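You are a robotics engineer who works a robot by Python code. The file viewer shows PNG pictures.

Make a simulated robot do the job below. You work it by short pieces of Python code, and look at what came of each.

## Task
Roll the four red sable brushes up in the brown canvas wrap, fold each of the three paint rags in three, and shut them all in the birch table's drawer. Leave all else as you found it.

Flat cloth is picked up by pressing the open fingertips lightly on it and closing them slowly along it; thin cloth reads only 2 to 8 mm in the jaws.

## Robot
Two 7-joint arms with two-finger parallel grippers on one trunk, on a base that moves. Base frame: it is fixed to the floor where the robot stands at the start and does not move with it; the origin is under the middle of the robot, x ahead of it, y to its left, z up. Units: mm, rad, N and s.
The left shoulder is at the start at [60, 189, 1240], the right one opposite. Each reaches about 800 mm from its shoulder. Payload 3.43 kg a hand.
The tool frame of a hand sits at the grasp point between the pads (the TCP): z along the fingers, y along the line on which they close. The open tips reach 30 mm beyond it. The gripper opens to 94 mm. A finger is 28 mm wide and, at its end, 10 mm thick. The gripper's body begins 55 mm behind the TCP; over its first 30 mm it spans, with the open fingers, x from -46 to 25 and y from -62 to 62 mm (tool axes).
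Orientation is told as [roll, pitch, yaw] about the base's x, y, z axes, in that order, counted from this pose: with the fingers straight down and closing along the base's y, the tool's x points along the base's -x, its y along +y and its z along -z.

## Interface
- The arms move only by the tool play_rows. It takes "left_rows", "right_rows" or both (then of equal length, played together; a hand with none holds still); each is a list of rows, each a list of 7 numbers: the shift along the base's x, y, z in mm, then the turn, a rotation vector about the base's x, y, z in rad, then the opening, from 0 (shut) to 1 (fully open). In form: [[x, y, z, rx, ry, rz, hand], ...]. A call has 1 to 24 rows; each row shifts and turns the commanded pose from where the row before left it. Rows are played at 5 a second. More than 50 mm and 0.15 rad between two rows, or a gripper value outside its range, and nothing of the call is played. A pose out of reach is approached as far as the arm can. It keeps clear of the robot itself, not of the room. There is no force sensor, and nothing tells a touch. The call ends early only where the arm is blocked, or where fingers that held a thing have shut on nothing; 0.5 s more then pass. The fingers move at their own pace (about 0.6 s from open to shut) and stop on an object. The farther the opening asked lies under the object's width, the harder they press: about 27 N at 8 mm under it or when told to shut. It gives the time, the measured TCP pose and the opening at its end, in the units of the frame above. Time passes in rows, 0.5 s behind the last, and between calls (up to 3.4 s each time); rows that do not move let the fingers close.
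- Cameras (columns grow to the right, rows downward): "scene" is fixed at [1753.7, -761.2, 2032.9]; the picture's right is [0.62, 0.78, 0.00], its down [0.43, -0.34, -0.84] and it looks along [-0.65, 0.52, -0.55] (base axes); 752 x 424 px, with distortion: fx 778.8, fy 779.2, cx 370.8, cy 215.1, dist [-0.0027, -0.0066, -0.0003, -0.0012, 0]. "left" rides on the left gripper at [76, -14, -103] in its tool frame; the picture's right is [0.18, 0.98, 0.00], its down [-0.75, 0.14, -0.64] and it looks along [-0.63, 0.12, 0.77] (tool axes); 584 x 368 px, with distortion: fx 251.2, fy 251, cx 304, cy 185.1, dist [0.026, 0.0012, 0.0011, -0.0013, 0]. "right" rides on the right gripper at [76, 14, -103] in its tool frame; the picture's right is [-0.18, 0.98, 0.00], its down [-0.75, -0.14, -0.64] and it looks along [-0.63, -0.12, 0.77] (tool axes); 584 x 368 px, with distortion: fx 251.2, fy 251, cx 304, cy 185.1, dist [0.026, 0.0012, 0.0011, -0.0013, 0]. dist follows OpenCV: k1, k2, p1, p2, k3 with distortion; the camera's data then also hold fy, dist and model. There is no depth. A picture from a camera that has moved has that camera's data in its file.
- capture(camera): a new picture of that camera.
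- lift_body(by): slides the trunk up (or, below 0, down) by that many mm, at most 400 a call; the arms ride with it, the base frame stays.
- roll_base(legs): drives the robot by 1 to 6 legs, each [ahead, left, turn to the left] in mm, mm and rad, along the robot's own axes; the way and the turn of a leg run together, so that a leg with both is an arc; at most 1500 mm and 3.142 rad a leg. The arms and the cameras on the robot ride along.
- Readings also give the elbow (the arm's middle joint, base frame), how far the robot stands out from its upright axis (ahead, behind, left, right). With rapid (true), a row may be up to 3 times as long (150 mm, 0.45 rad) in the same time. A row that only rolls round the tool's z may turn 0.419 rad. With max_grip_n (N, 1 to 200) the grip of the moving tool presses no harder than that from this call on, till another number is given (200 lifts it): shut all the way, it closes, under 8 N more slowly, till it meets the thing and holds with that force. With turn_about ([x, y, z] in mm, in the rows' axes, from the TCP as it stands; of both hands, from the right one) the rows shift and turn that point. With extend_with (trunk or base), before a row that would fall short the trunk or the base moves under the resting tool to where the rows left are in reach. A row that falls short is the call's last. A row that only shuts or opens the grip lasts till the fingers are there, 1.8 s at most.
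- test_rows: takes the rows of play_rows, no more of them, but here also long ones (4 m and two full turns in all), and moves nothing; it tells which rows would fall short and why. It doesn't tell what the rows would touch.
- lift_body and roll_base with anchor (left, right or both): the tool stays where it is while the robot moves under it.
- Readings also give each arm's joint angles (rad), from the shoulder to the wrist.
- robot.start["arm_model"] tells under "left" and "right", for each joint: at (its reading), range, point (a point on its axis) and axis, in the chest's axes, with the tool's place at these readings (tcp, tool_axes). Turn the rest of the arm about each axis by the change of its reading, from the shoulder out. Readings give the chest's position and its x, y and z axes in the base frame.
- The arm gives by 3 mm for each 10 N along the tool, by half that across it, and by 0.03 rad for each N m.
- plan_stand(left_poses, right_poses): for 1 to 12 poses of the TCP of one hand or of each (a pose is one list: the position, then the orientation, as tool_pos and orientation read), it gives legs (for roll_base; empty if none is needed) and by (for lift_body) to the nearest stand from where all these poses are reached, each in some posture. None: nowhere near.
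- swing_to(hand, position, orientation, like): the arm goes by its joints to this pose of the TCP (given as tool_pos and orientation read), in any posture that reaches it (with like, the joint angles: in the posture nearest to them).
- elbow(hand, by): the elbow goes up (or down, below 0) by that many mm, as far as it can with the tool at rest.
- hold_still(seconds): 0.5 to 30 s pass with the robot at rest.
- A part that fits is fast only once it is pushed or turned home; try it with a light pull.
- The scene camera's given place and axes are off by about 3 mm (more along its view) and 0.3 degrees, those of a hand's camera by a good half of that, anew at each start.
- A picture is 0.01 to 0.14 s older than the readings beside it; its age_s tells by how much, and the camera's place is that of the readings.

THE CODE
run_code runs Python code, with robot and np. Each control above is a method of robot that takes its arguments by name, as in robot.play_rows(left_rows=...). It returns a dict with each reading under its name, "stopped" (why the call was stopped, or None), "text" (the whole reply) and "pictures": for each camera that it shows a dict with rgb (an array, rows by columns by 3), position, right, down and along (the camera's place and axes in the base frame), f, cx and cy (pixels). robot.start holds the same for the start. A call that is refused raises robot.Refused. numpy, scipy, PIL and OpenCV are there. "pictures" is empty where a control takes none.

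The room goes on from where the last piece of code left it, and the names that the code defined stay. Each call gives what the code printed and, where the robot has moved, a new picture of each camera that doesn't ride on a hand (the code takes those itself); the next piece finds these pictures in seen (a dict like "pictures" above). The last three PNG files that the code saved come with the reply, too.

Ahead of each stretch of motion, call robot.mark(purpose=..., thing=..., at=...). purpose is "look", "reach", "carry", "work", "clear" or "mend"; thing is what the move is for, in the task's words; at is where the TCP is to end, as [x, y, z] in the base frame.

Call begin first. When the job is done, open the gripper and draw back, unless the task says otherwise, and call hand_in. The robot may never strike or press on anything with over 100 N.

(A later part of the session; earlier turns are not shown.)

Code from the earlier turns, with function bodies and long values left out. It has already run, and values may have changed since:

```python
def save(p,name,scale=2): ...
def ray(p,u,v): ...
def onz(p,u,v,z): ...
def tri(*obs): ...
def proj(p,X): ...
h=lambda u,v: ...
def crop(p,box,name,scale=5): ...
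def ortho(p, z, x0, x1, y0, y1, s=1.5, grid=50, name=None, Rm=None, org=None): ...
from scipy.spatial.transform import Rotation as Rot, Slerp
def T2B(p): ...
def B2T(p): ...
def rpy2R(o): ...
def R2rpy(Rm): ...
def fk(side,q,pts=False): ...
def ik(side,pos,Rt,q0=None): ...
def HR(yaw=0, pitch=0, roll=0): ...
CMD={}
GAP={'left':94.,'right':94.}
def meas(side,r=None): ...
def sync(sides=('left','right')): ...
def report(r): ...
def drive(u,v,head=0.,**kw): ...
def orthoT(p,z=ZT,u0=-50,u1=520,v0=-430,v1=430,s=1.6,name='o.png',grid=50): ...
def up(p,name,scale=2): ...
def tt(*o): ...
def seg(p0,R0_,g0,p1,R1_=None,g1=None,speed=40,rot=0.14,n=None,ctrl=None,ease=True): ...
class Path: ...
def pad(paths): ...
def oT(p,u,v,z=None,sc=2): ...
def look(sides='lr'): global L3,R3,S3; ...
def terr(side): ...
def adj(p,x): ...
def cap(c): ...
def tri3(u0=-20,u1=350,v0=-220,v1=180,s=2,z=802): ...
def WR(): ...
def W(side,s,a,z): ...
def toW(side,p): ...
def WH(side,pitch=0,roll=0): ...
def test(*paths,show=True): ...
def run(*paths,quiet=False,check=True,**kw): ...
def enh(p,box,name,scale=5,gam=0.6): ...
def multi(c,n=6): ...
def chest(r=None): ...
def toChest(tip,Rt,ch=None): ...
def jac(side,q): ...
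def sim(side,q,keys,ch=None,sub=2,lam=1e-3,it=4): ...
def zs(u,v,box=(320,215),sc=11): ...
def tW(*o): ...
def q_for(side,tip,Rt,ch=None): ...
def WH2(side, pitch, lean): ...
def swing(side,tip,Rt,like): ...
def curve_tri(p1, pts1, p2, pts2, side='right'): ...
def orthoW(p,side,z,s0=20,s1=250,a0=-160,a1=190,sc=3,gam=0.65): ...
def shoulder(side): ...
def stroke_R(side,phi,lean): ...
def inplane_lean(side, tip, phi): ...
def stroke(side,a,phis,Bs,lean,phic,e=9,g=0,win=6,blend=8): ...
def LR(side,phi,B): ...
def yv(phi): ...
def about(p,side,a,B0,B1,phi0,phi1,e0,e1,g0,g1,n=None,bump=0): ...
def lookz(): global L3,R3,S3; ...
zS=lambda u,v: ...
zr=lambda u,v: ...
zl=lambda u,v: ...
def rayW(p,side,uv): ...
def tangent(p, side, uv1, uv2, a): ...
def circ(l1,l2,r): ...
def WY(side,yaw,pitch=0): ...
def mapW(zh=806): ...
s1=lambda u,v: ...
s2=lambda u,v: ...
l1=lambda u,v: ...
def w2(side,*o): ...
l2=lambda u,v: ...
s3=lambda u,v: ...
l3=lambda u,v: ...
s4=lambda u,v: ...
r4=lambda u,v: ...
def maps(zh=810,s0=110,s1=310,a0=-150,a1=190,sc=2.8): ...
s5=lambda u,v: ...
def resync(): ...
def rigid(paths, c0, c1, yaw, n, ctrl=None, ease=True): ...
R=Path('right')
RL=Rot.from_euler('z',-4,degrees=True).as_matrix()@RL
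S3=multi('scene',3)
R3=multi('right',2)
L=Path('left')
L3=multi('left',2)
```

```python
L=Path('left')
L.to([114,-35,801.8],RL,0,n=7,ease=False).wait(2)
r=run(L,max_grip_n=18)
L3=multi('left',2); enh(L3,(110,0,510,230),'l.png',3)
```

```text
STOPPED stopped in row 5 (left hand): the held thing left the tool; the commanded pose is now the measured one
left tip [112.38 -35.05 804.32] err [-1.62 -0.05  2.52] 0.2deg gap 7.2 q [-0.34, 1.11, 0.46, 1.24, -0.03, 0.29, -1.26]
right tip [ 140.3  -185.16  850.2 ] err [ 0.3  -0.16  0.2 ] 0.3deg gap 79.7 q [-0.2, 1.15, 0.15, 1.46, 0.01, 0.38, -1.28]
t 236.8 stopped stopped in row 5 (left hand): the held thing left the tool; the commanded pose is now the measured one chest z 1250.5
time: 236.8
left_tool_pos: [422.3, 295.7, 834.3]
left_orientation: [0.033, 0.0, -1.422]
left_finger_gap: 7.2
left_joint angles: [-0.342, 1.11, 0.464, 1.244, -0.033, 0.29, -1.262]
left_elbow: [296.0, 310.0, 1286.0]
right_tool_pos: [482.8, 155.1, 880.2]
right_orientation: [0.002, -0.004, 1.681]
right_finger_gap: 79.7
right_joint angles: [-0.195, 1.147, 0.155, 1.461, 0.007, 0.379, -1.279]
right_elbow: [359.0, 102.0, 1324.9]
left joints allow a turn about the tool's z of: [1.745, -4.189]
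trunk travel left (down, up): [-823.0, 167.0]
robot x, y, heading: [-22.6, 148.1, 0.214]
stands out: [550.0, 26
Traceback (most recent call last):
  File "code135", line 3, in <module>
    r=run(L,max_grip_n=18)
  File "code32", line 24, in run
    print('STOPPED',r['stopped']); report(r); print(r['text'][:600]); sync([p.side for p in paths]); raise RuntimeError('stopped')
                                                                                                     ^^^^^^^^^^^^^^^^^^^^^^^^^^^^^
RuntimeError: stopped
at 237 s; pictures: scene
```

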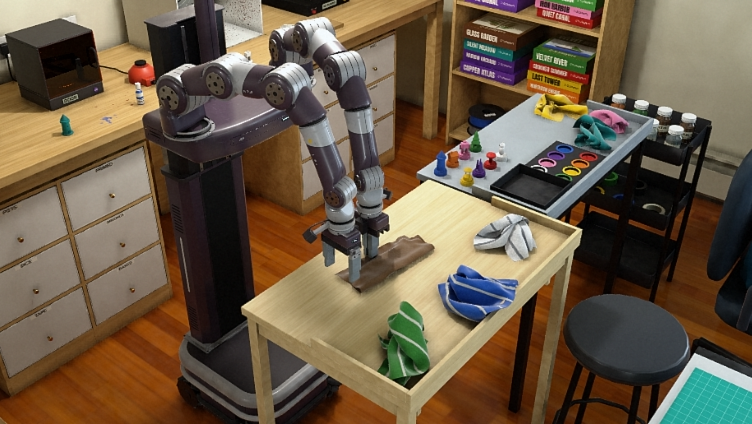

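```python
L3=multi('left',2); enh(L3,(210,60,410,230),'l.png',6)
```

```text
at 237 s; pictures: l.png
```

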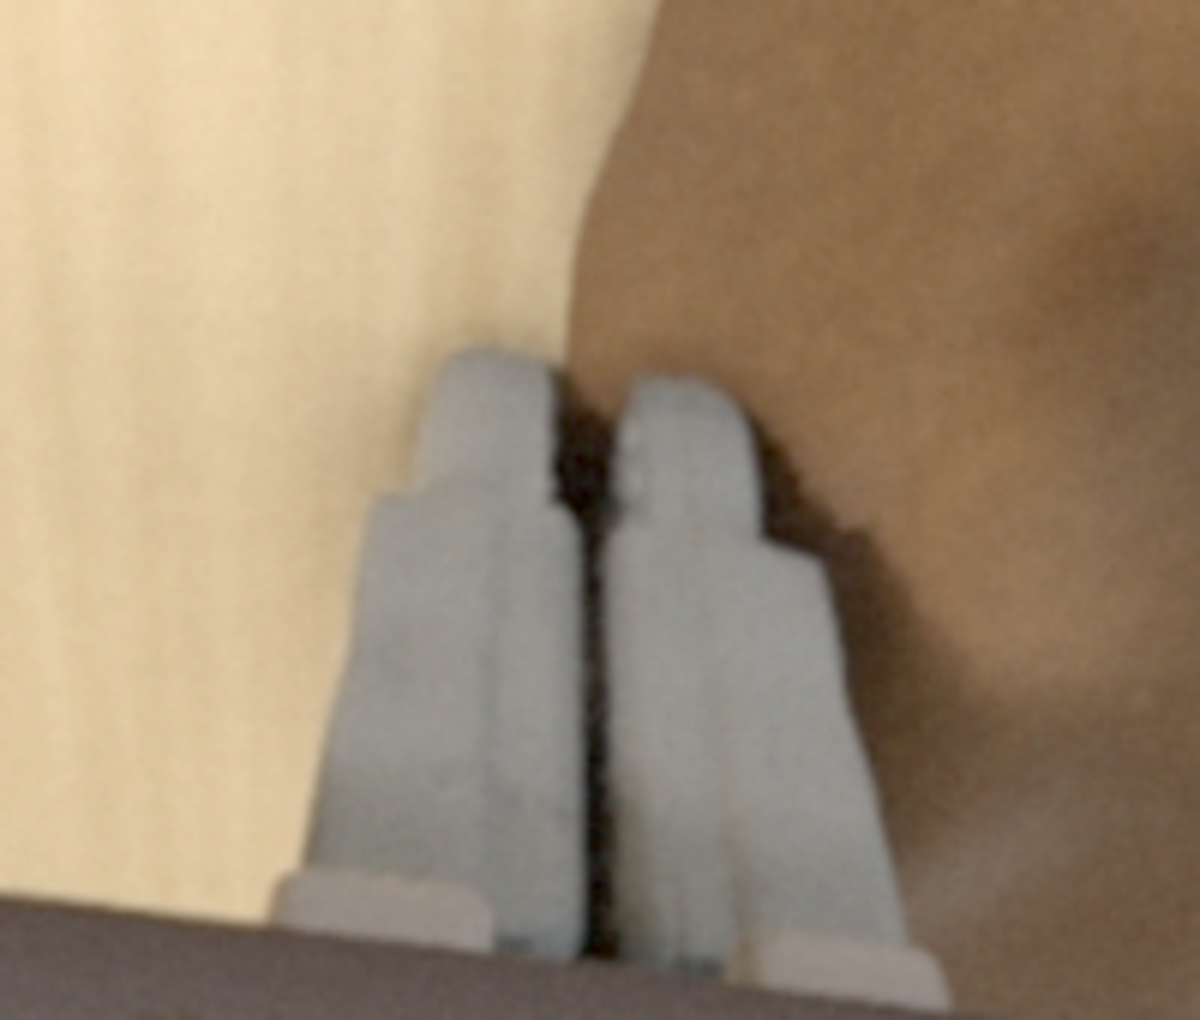

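```python
S0=multi('scene',3)
RL2=Rot.from_euler('z',-4,degrees=True).as_matrix()@HR(-90,3,0)
CMD['right']=(meas('right')[0]-[0,0,0.2],CMD['right'][1]); GAP['left']=7
L=Path('left')
L.to([112,-35,801.8],RL2,7,n=2).to([82,-32,801.8],RL2,7,n=6,ease=False)
robot.mark(purpose='mend',thing='brown canvas wrap',at=T2B([82,-32,832]).tolist())
r=run(L,max_grip_n=18)
S3=multi('scene',3); R3=multi('right',2); L3=multi('left',2)
enh(L3,(110,0,510,230),'l.png',3); enh(R3,(100,0,500,230),'r.png',3); tri3(u0=20,u1=250,v0=-230,v1=170,s=2,z=803)
```

```text
left tip [ 84.35 -32.83 804.73] err [ 2.35 -0.83  2.93] 0.5deg gap 7.2 q [-0.35, 1.09, 0.48, 1.28, 0.03, 0.33, -1.32]
right tip [ 140.16 -185.33  850.2 ] err [-0.14 -0.17  0.2 ] 0.3deg gap 79.7 q [-0.2, 1.15, 0.15, 1.46, 0.01, 0.38, -1.28]
t 238.8 stopped None chest z 1250.5
at 239 s; pictures: scene, l.png, r.png, o.png
```

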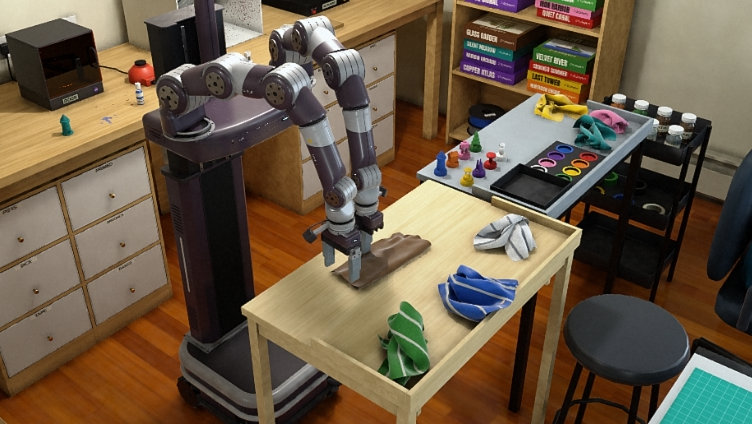

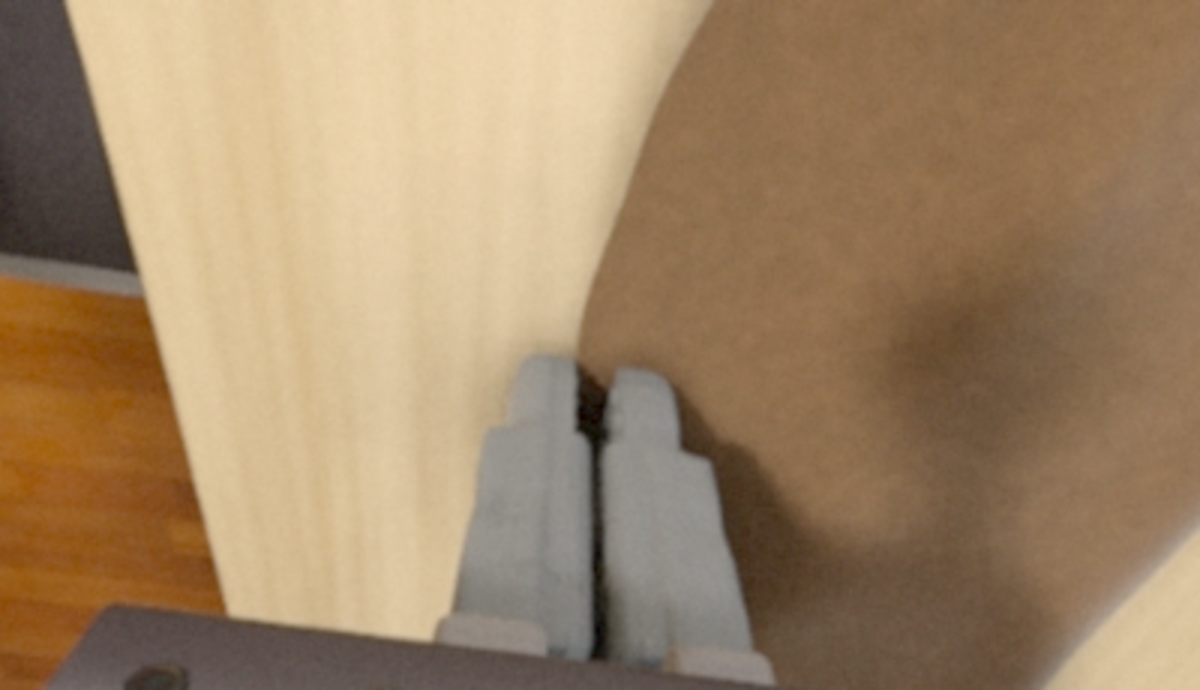

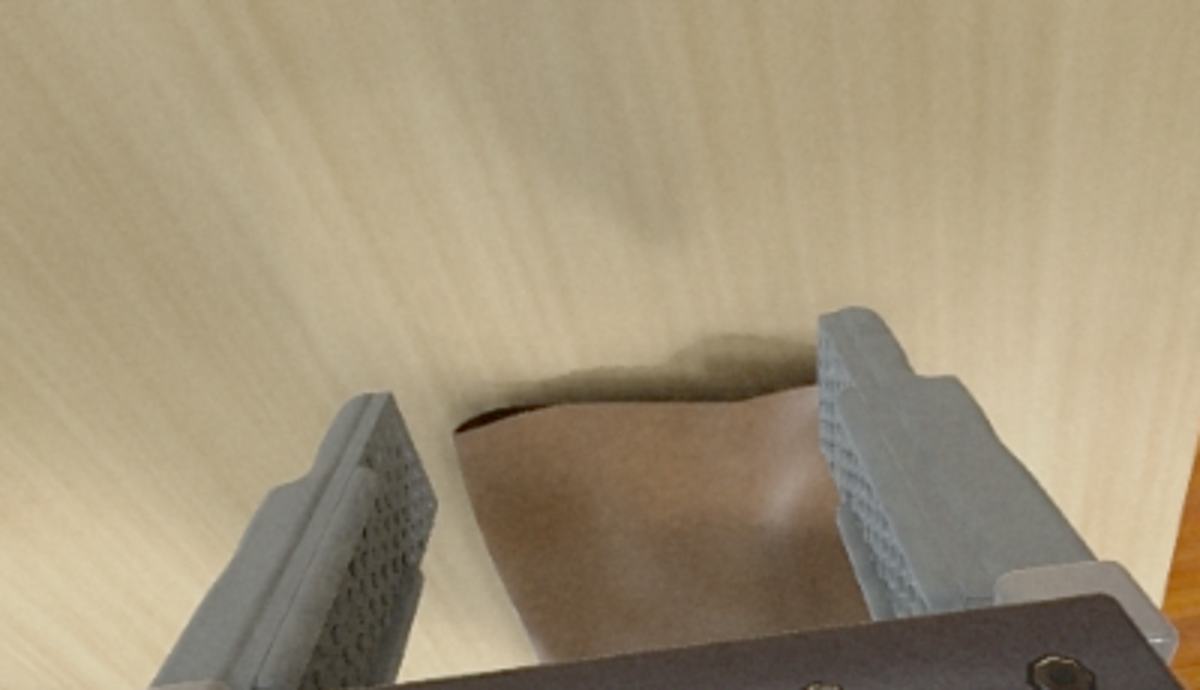

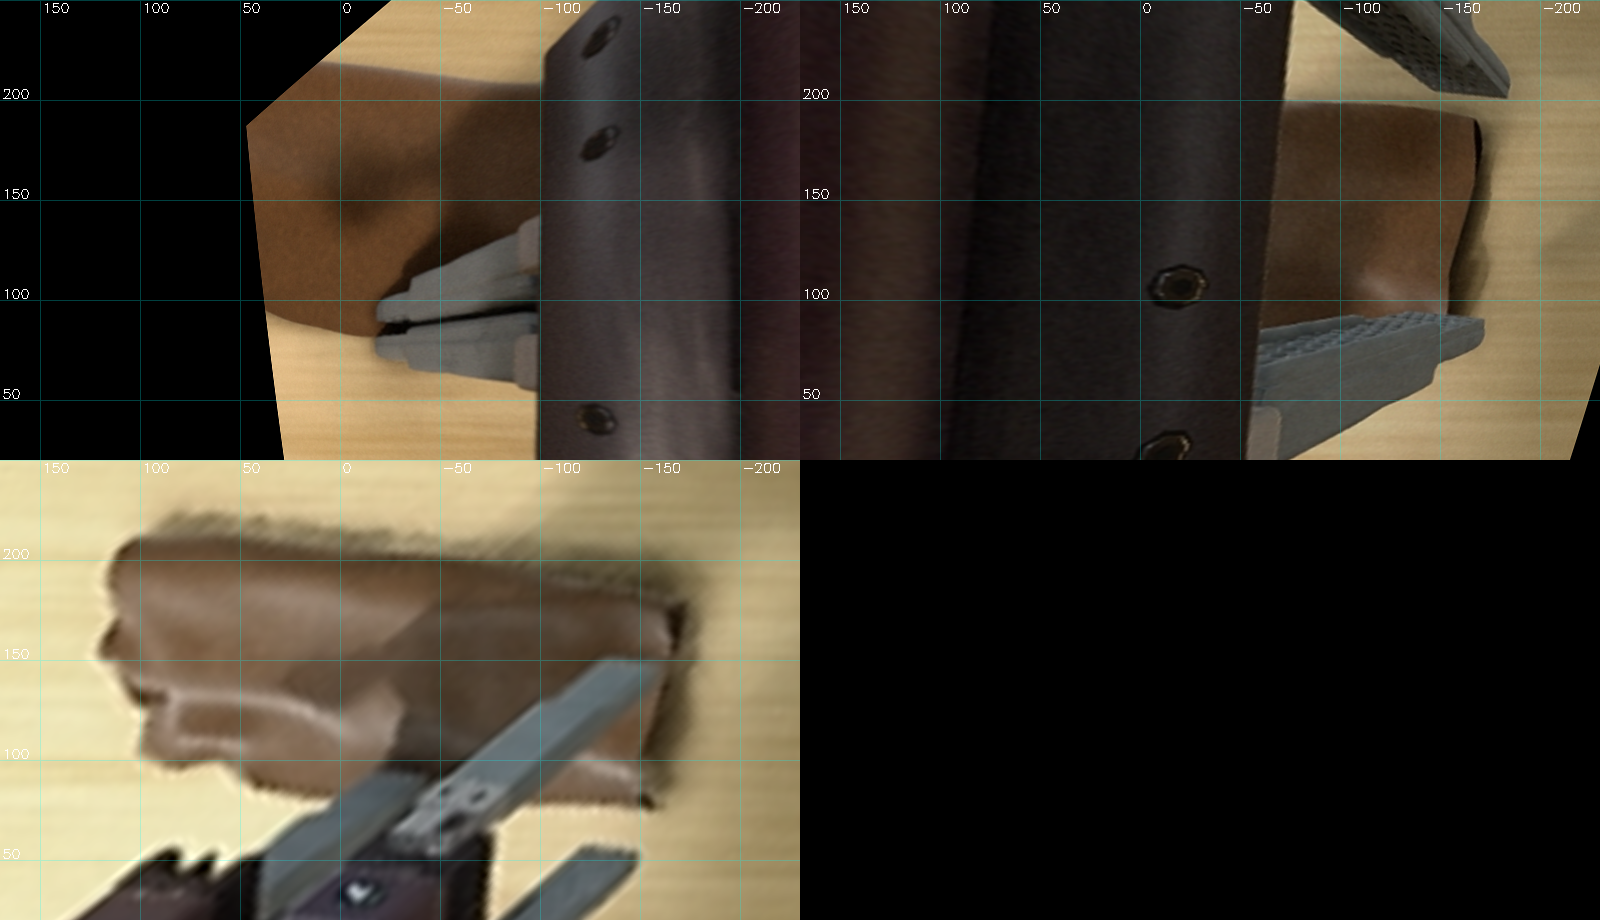

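```python
S0=S3
L=Path('left')
L.to([50,-27,801.8],RL2,7,n=6,ease=False)
robot.mark(purpose='mend',thing='brown canvas wrap',at=T2B([50,-27,832]).tolist())
r=run(L,max_grip_n=18)
S3=multi('scene',3); R3=multi('right',2); L3=multi('left',2)
enh(S3,(320,220,440,295),'s.png',11,gam=0.8); enh(R3,(100,0,500,230),'r.png',3); tri3(u0=20,u1=250,v0=-230,v1=170,s=2,z=803)
```

```text
left tip [ 52.83 -27.76 804.33] err [ 2.83 -0.76  2.53] 0.6deg gap 7.2 q [-0.36, 1.02, 0.55, 1.39, 0.05, 0.23, -1.32]
right tip [ 140.18 -185.24  850.2 ] err [-0.12 -0.08  0.2 ] 0.3deg gap 79.7 q [-0.2, 1.15, 0.15, 1.46, 0.01, 0.38, -1.28]
t 240.4 stopped None chest z 1250.5
at 241 s; pictures: scene, s.png, r.png, o.png
```

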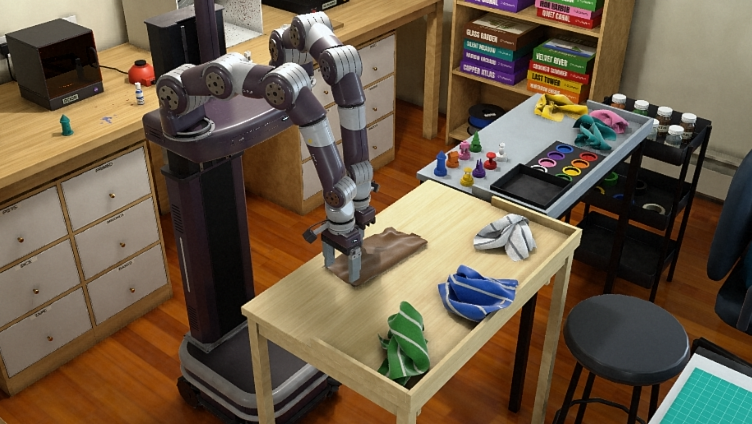

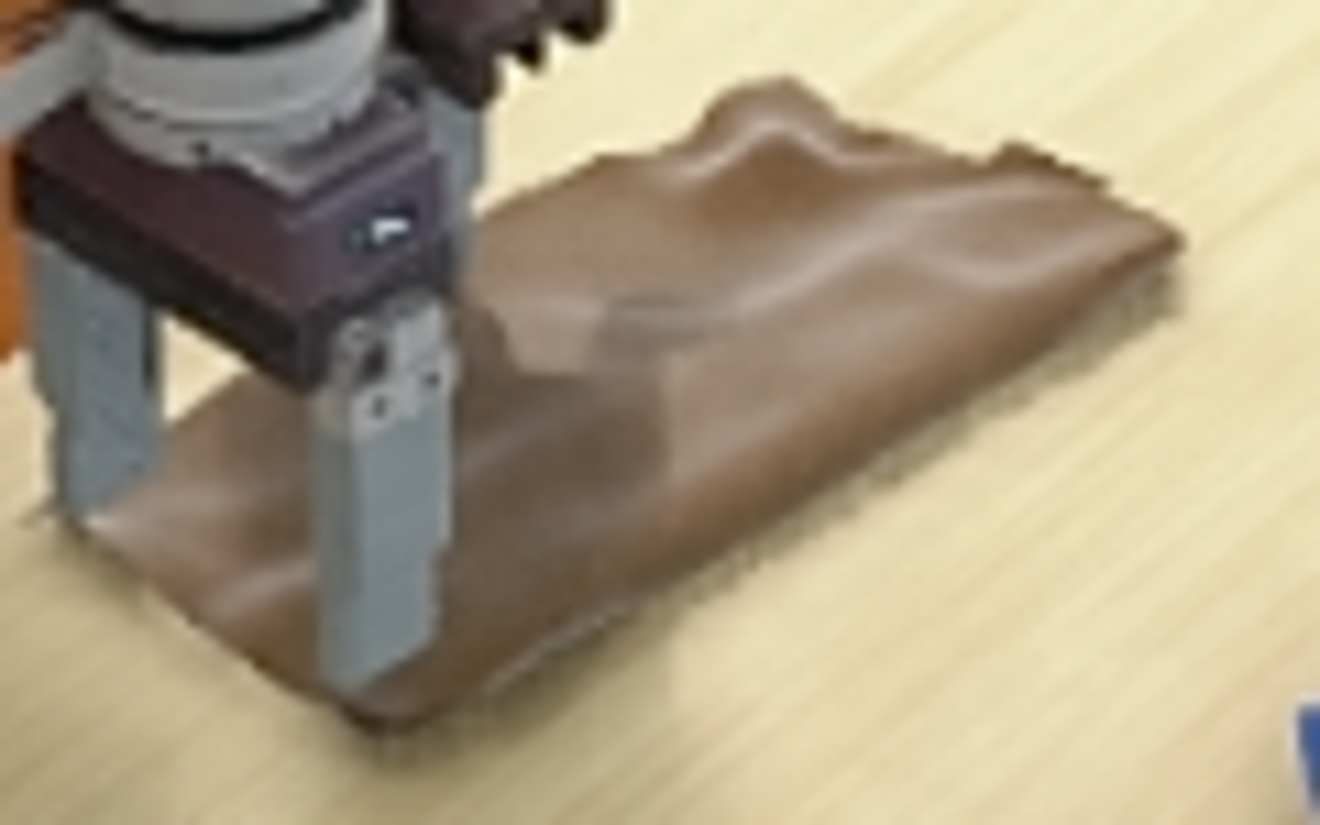

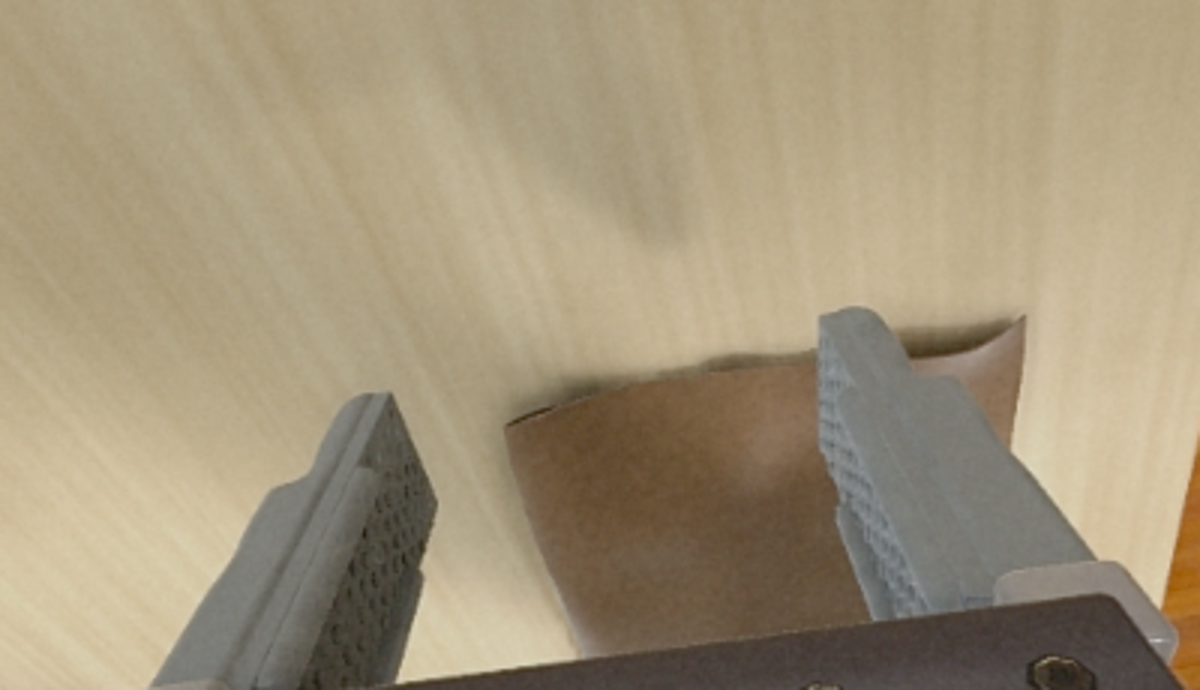

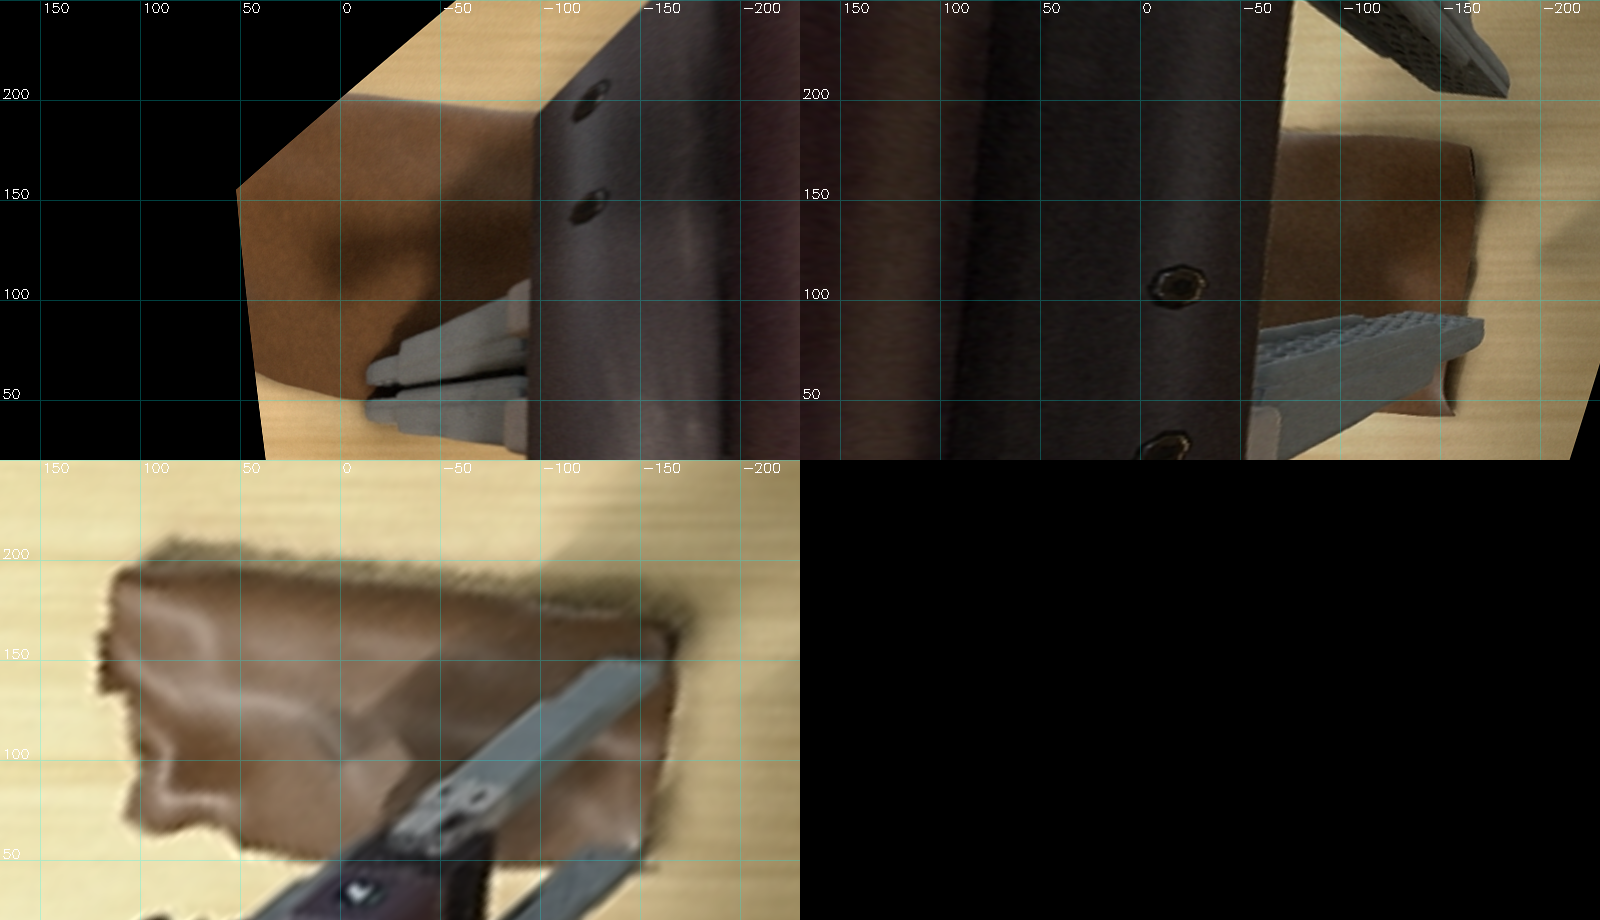

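```python
S3=multi('scene',10)
enh(S3,(345,255,405,292),'s.png',20,gam=0.6)
R3=multi('right',4); enh(R3,(240,90,460,230),'r.png',6,gam=0.5)
L3=multi('left',4); enh(L3,(200,0,584,230),'l.png',3,gam=0.5)
```

```text
at 241 s; pictures: s.png, r.png, l.png
```

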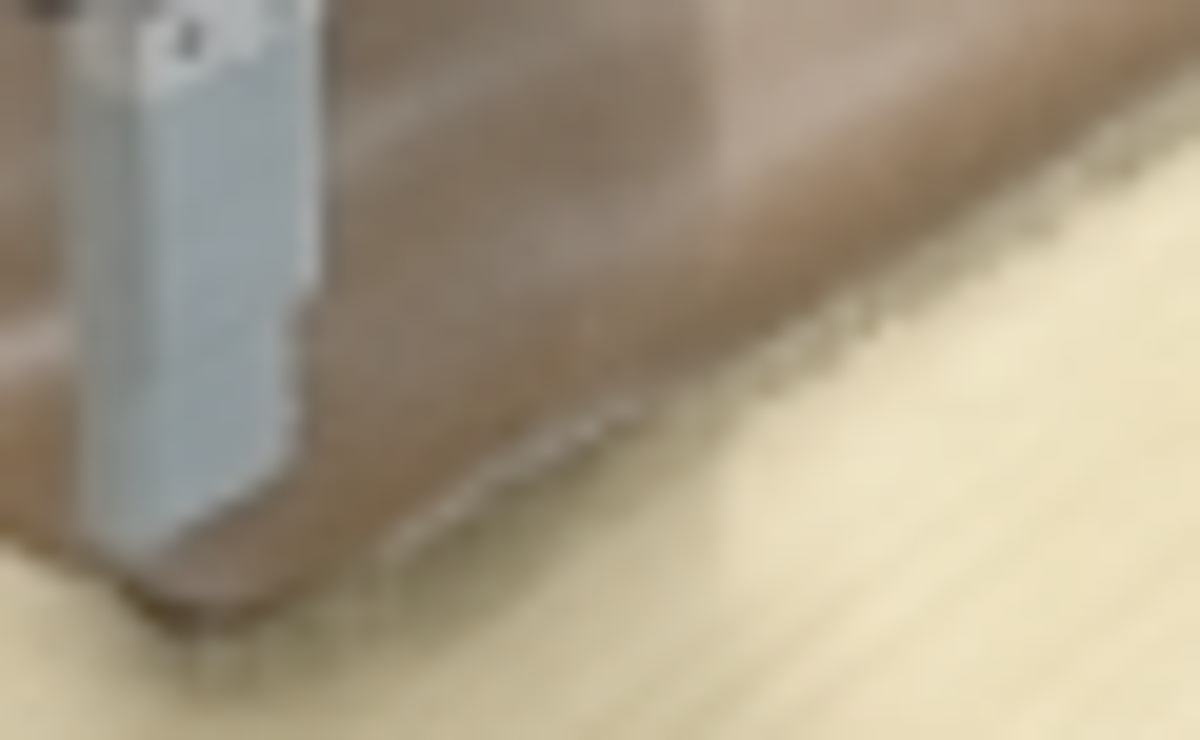

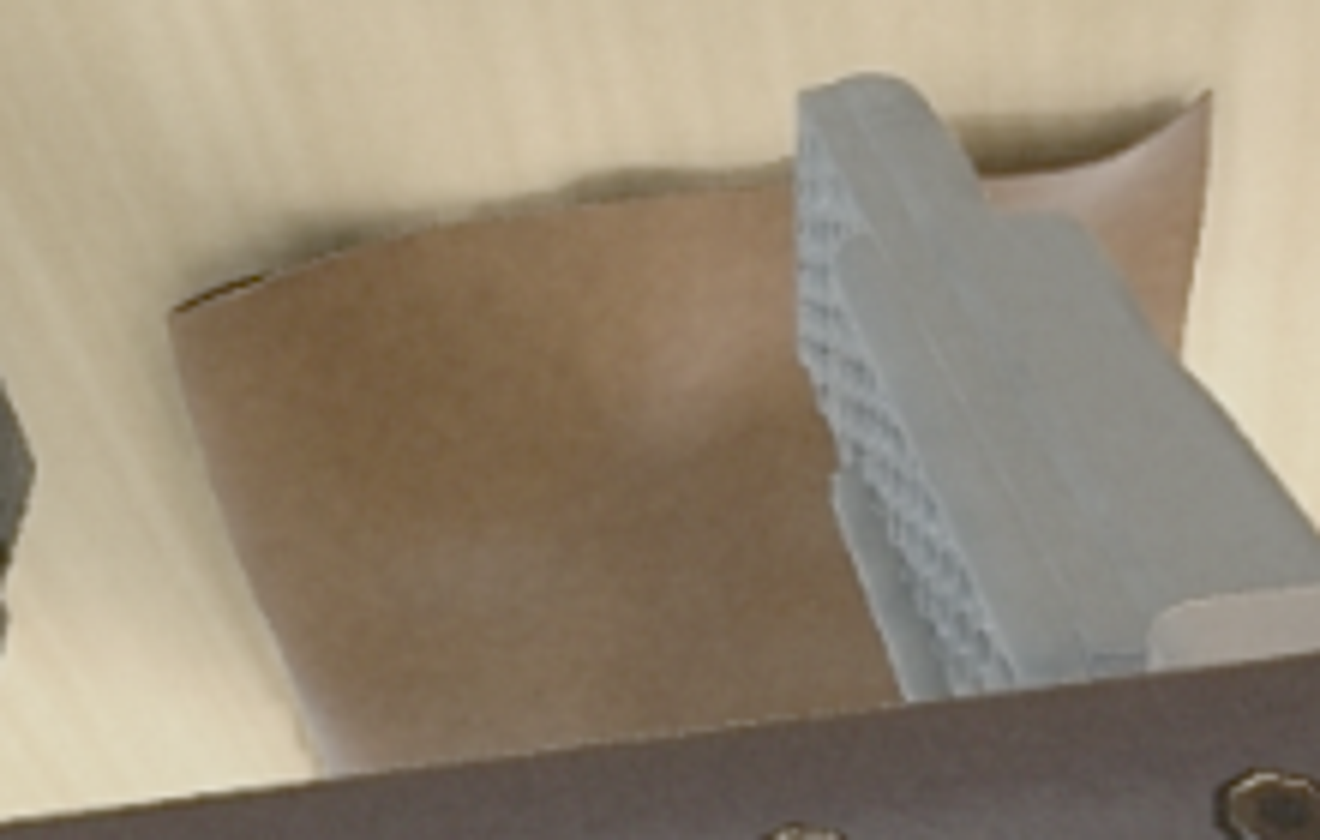

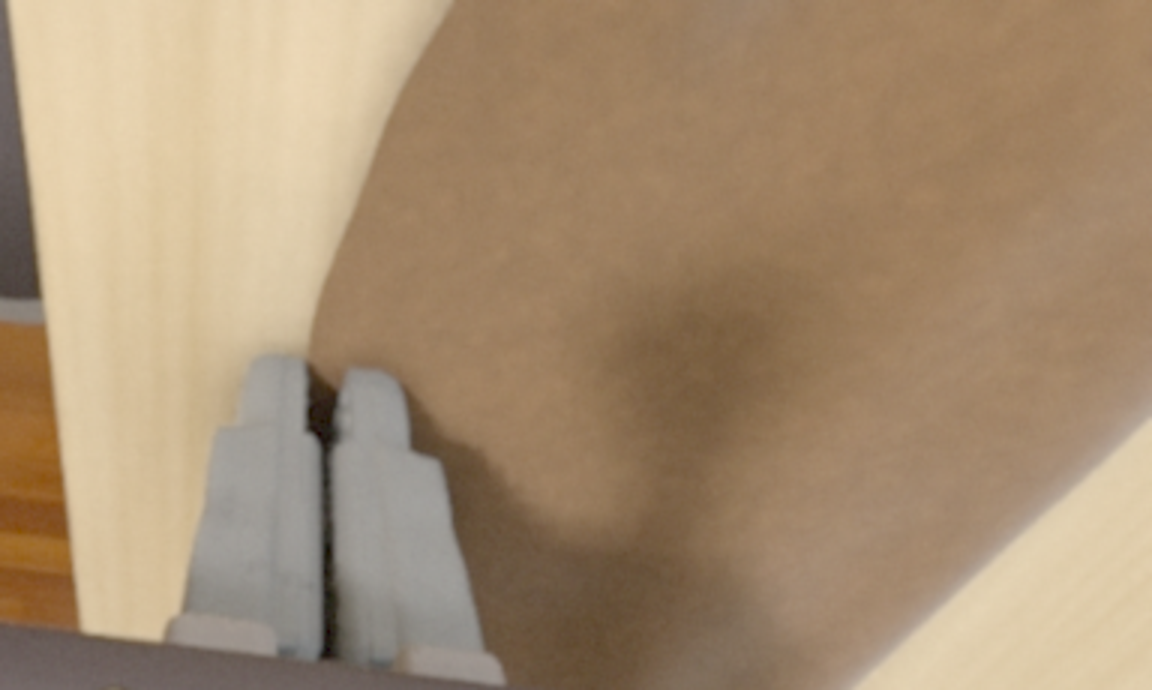

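```python
Rz=lambda d: Rot.from_euler('z',d,degrees=True).as_matrix()
RL=Rz(-4)@HR(-90,0,0); RR=Rz(-4)@HR(90,0,0)
L=Path('left'); R=Path('right')
L.by([0,0,12],n=2).to([164,100,830],RL,78,n=8,ctrl=[[60,-10,850]])
R.wait(4).to([146,-160,828],RR,78,n=6)
robot.mark(purpose='reach',thing='brown canvas wrap with the brushes',at=T2B([146,-160,858]).tolist())
r=run(L,R,max_grip_n=12)
S3=multi('scene',3); R3=multi('right',2); L3=multi('left',2)
enh(L3,(110,0,510,230),'l.png',3); enh(R3,(100,0,500,230),'r.png',3); tri3(u0=20,u1=250,v0=-230,v1=170,s=2,z=805)
```

```text
left tip [164.   100.74 829.4 ] err [ 0.    0.74 -0.6 ] 0.2deg gap 78.0 q [-0.01, 1.12, 0.39, 1.17, -0.01, 0.46, -1.62]
right tip [ 145.76 -159.3   828.5 ] err [-0.24  0.7   0.5 ] 0.3deg gap 79.7 q [-0.25, 1.23, 0.14, 1.37, 0.01, 0.4, -1.27]
t 243.1 stopped None chest z 1250.3
at 243 s; pictures: scene, l.png, r.png, o.png
```

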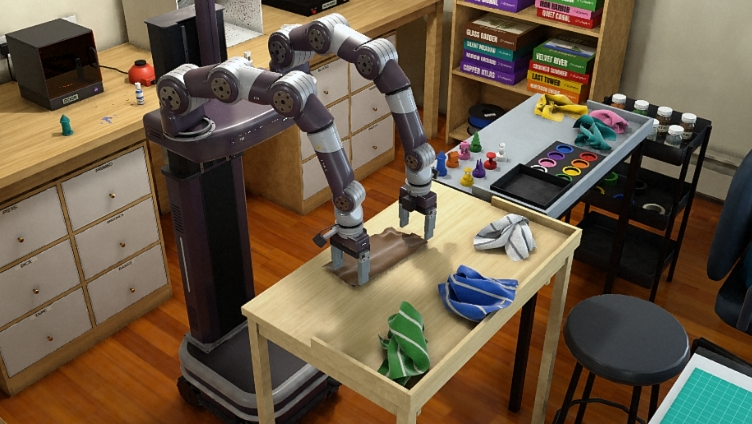

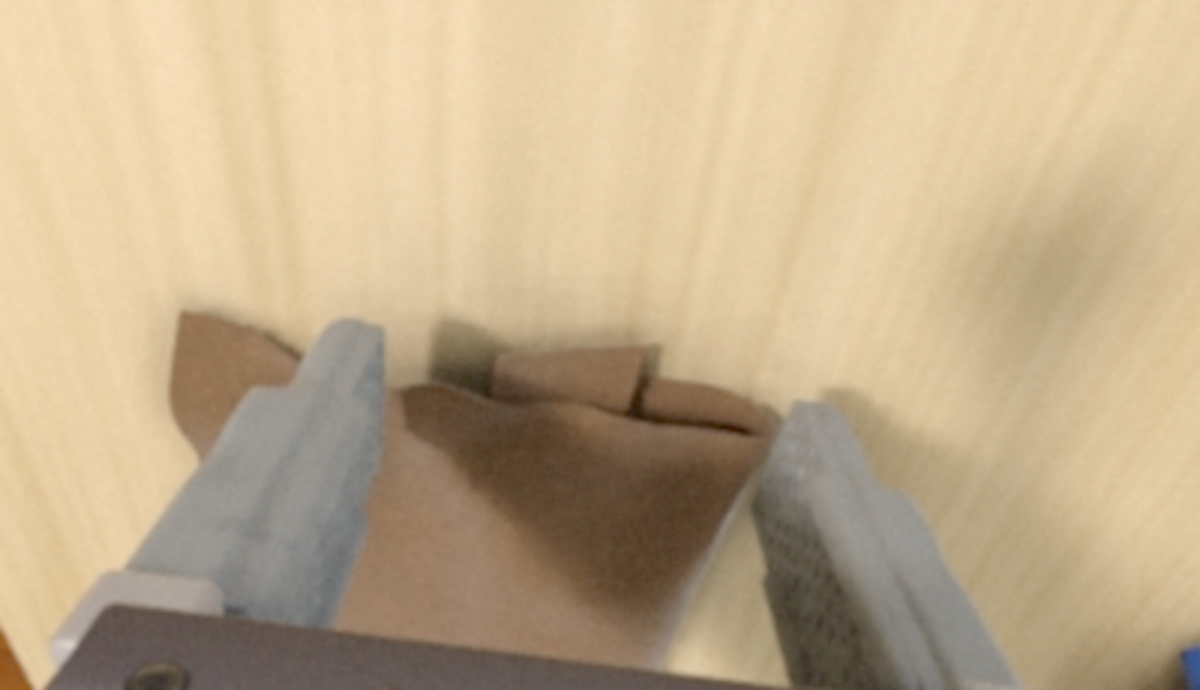

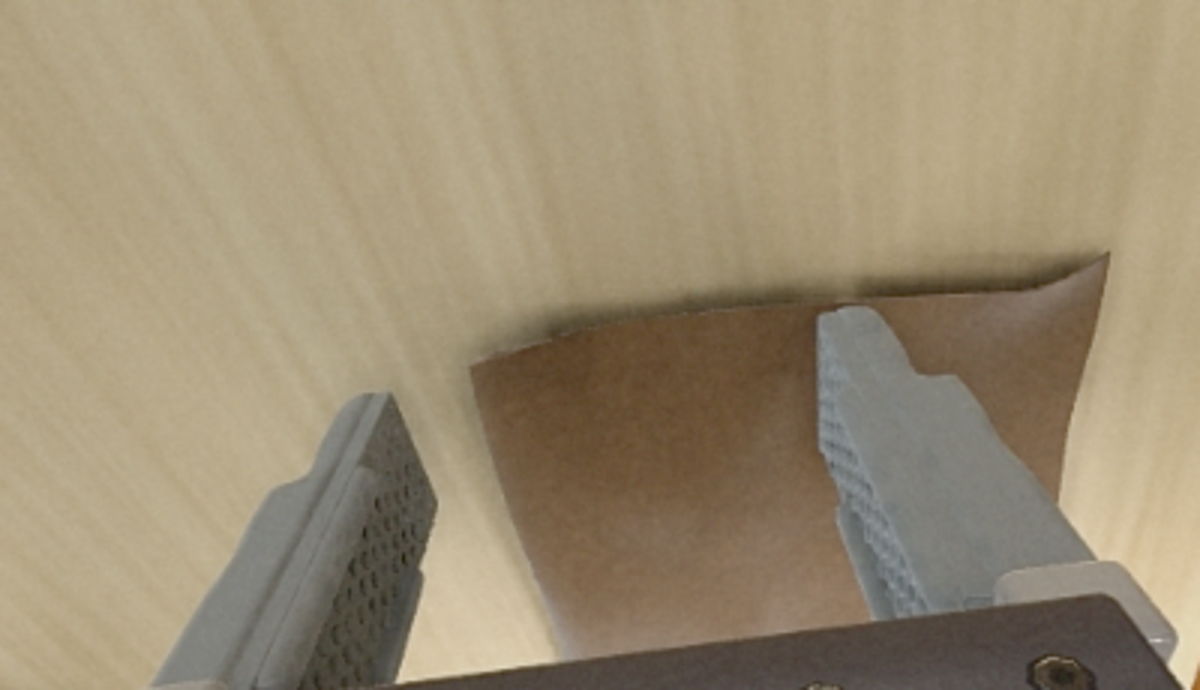

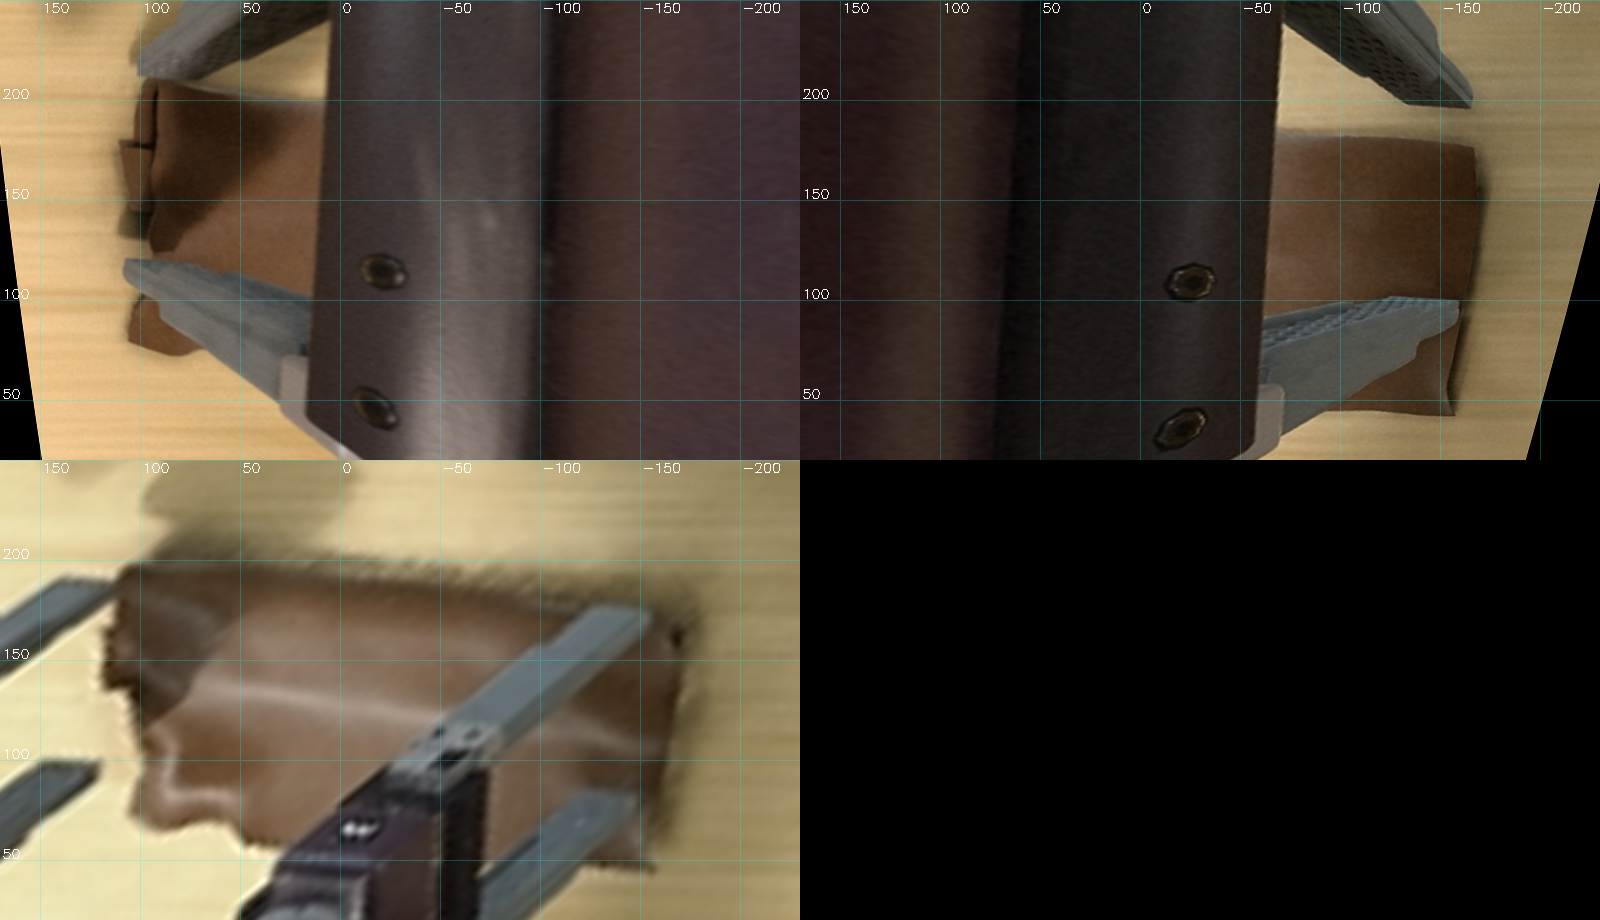

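```python
RL=Rz(-5)@HR(-90,0.5,0); RR=Rz(-3)@HR(90,0.5,0)
L=Path('left'); R=Path('right')
L.to([172,88,808],RL,88,n=4,ctrl=[[172,88,828]]).to([172,88,802.5],n=2)
R.to([144,-157,807],RR,84,n=4).to([144,-157,801.0],n=2)
r=run(L,R,max_grip_n=12)
lookz()
```

```text
left tip [172.46  88.23 804.  ] err [0.46 0.23 1.5 ] 0.3deg gap 88.1 q [-0.04, 1.24, 0.36, 1.06, -0.01, 0.49, -1.61]
right tip [ 143.98 -156.41  802.  ] err [-0.02  0.59  1.  ] 0.2deg gap 82.6 q [-0.26, 1.32, 0.14, 1.29, 0.01, 0.41, -1.27]
t 244.4 stopped None chest z 1250.4
at 245 s; pictures: scene, s.png, r.png, l.png
```

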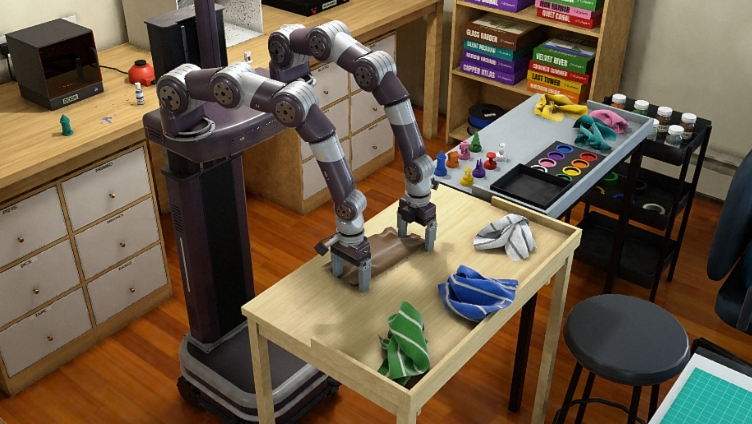

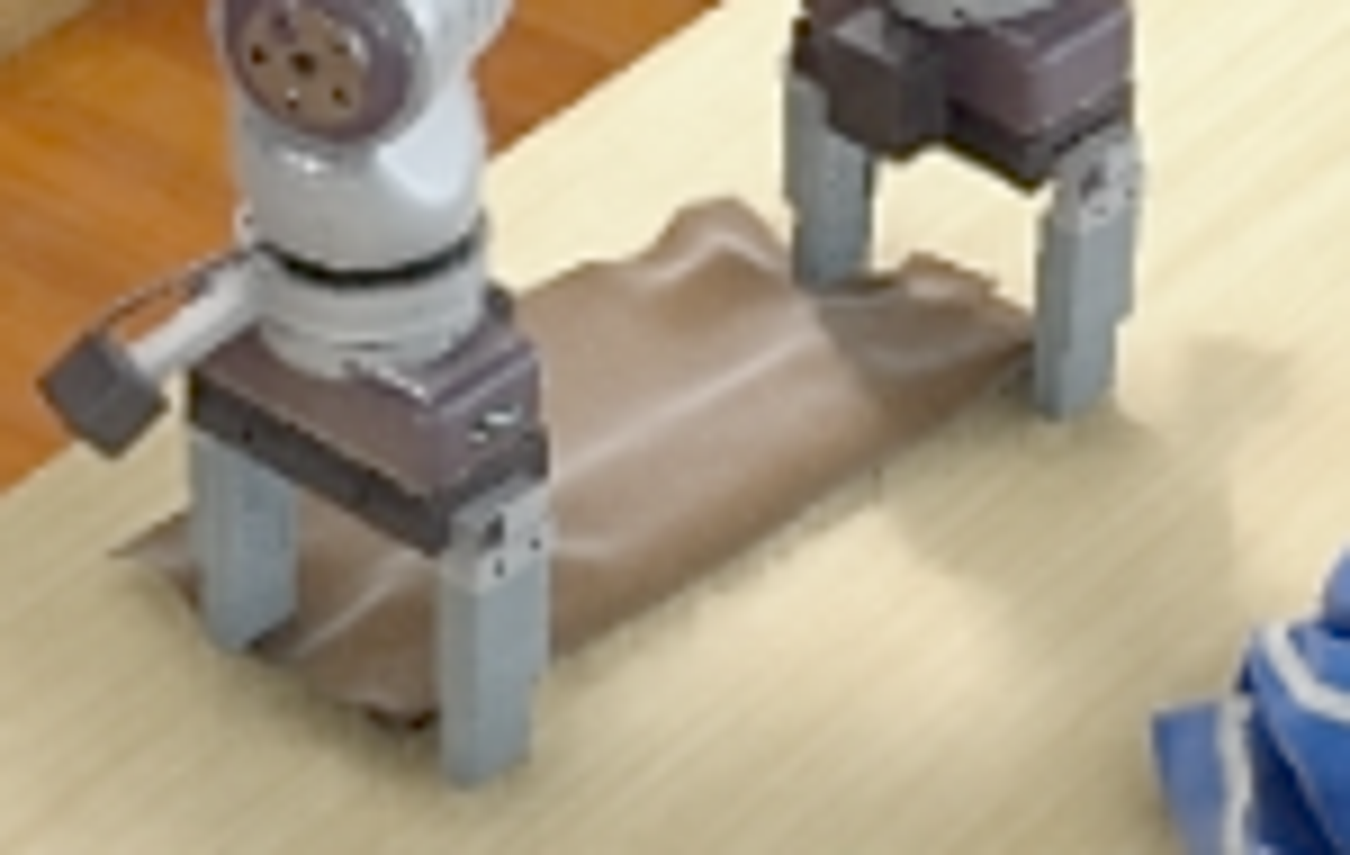

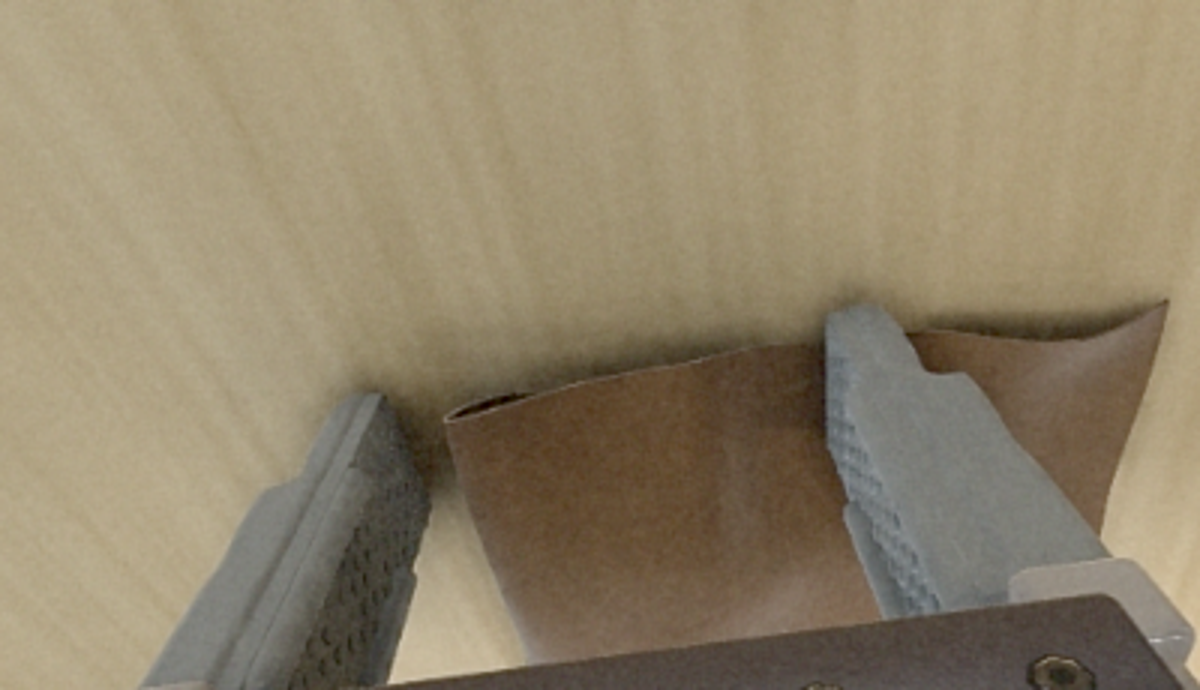

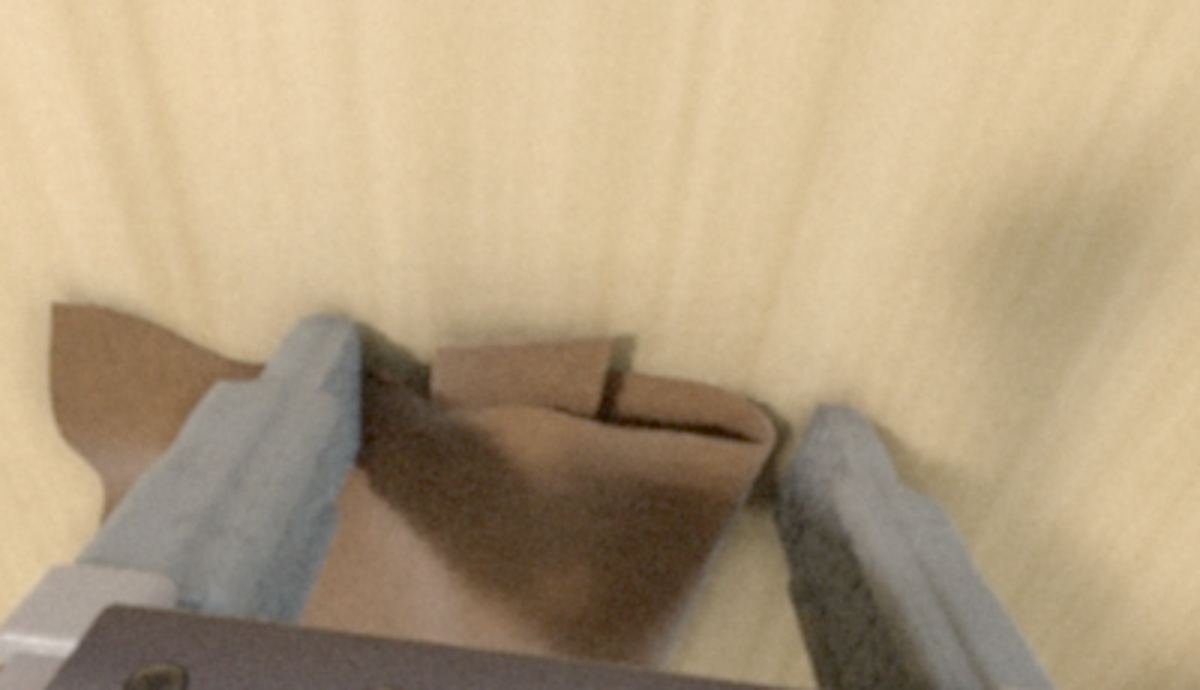

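```python
L=Path('left'); R=Path('right')
L.to([146,90,802.5],RL,0,n=13,ease=False).wait(2)
R.to([120,-156,800.8],RR,0,n=13,ease=False).wait(2)
try: r=run(L,R,max_grip_n=12)
except RuntimeError: pass
lookz()
```

```text
left tip [145.76  90.21 804.2 ] err [-0.24  0.21  1.7 ] 0.3deg gap 7.7 q [-0.04, 1.16, 0.42, 1.16, -0.0, 0.4, -1.62]
right tip [ 120.04 -155.19  802.7 ] err [0.04 0.81 1.9 ] 0.4deg gap 6.7 q [-0.27, 1.26, 0.18, 1.38, 0.03, 0.32, -1.28]
t 249.1 stopped None chest z 1250.3
at 249 s; pictures: scene, s.png, r.png, l.png
```

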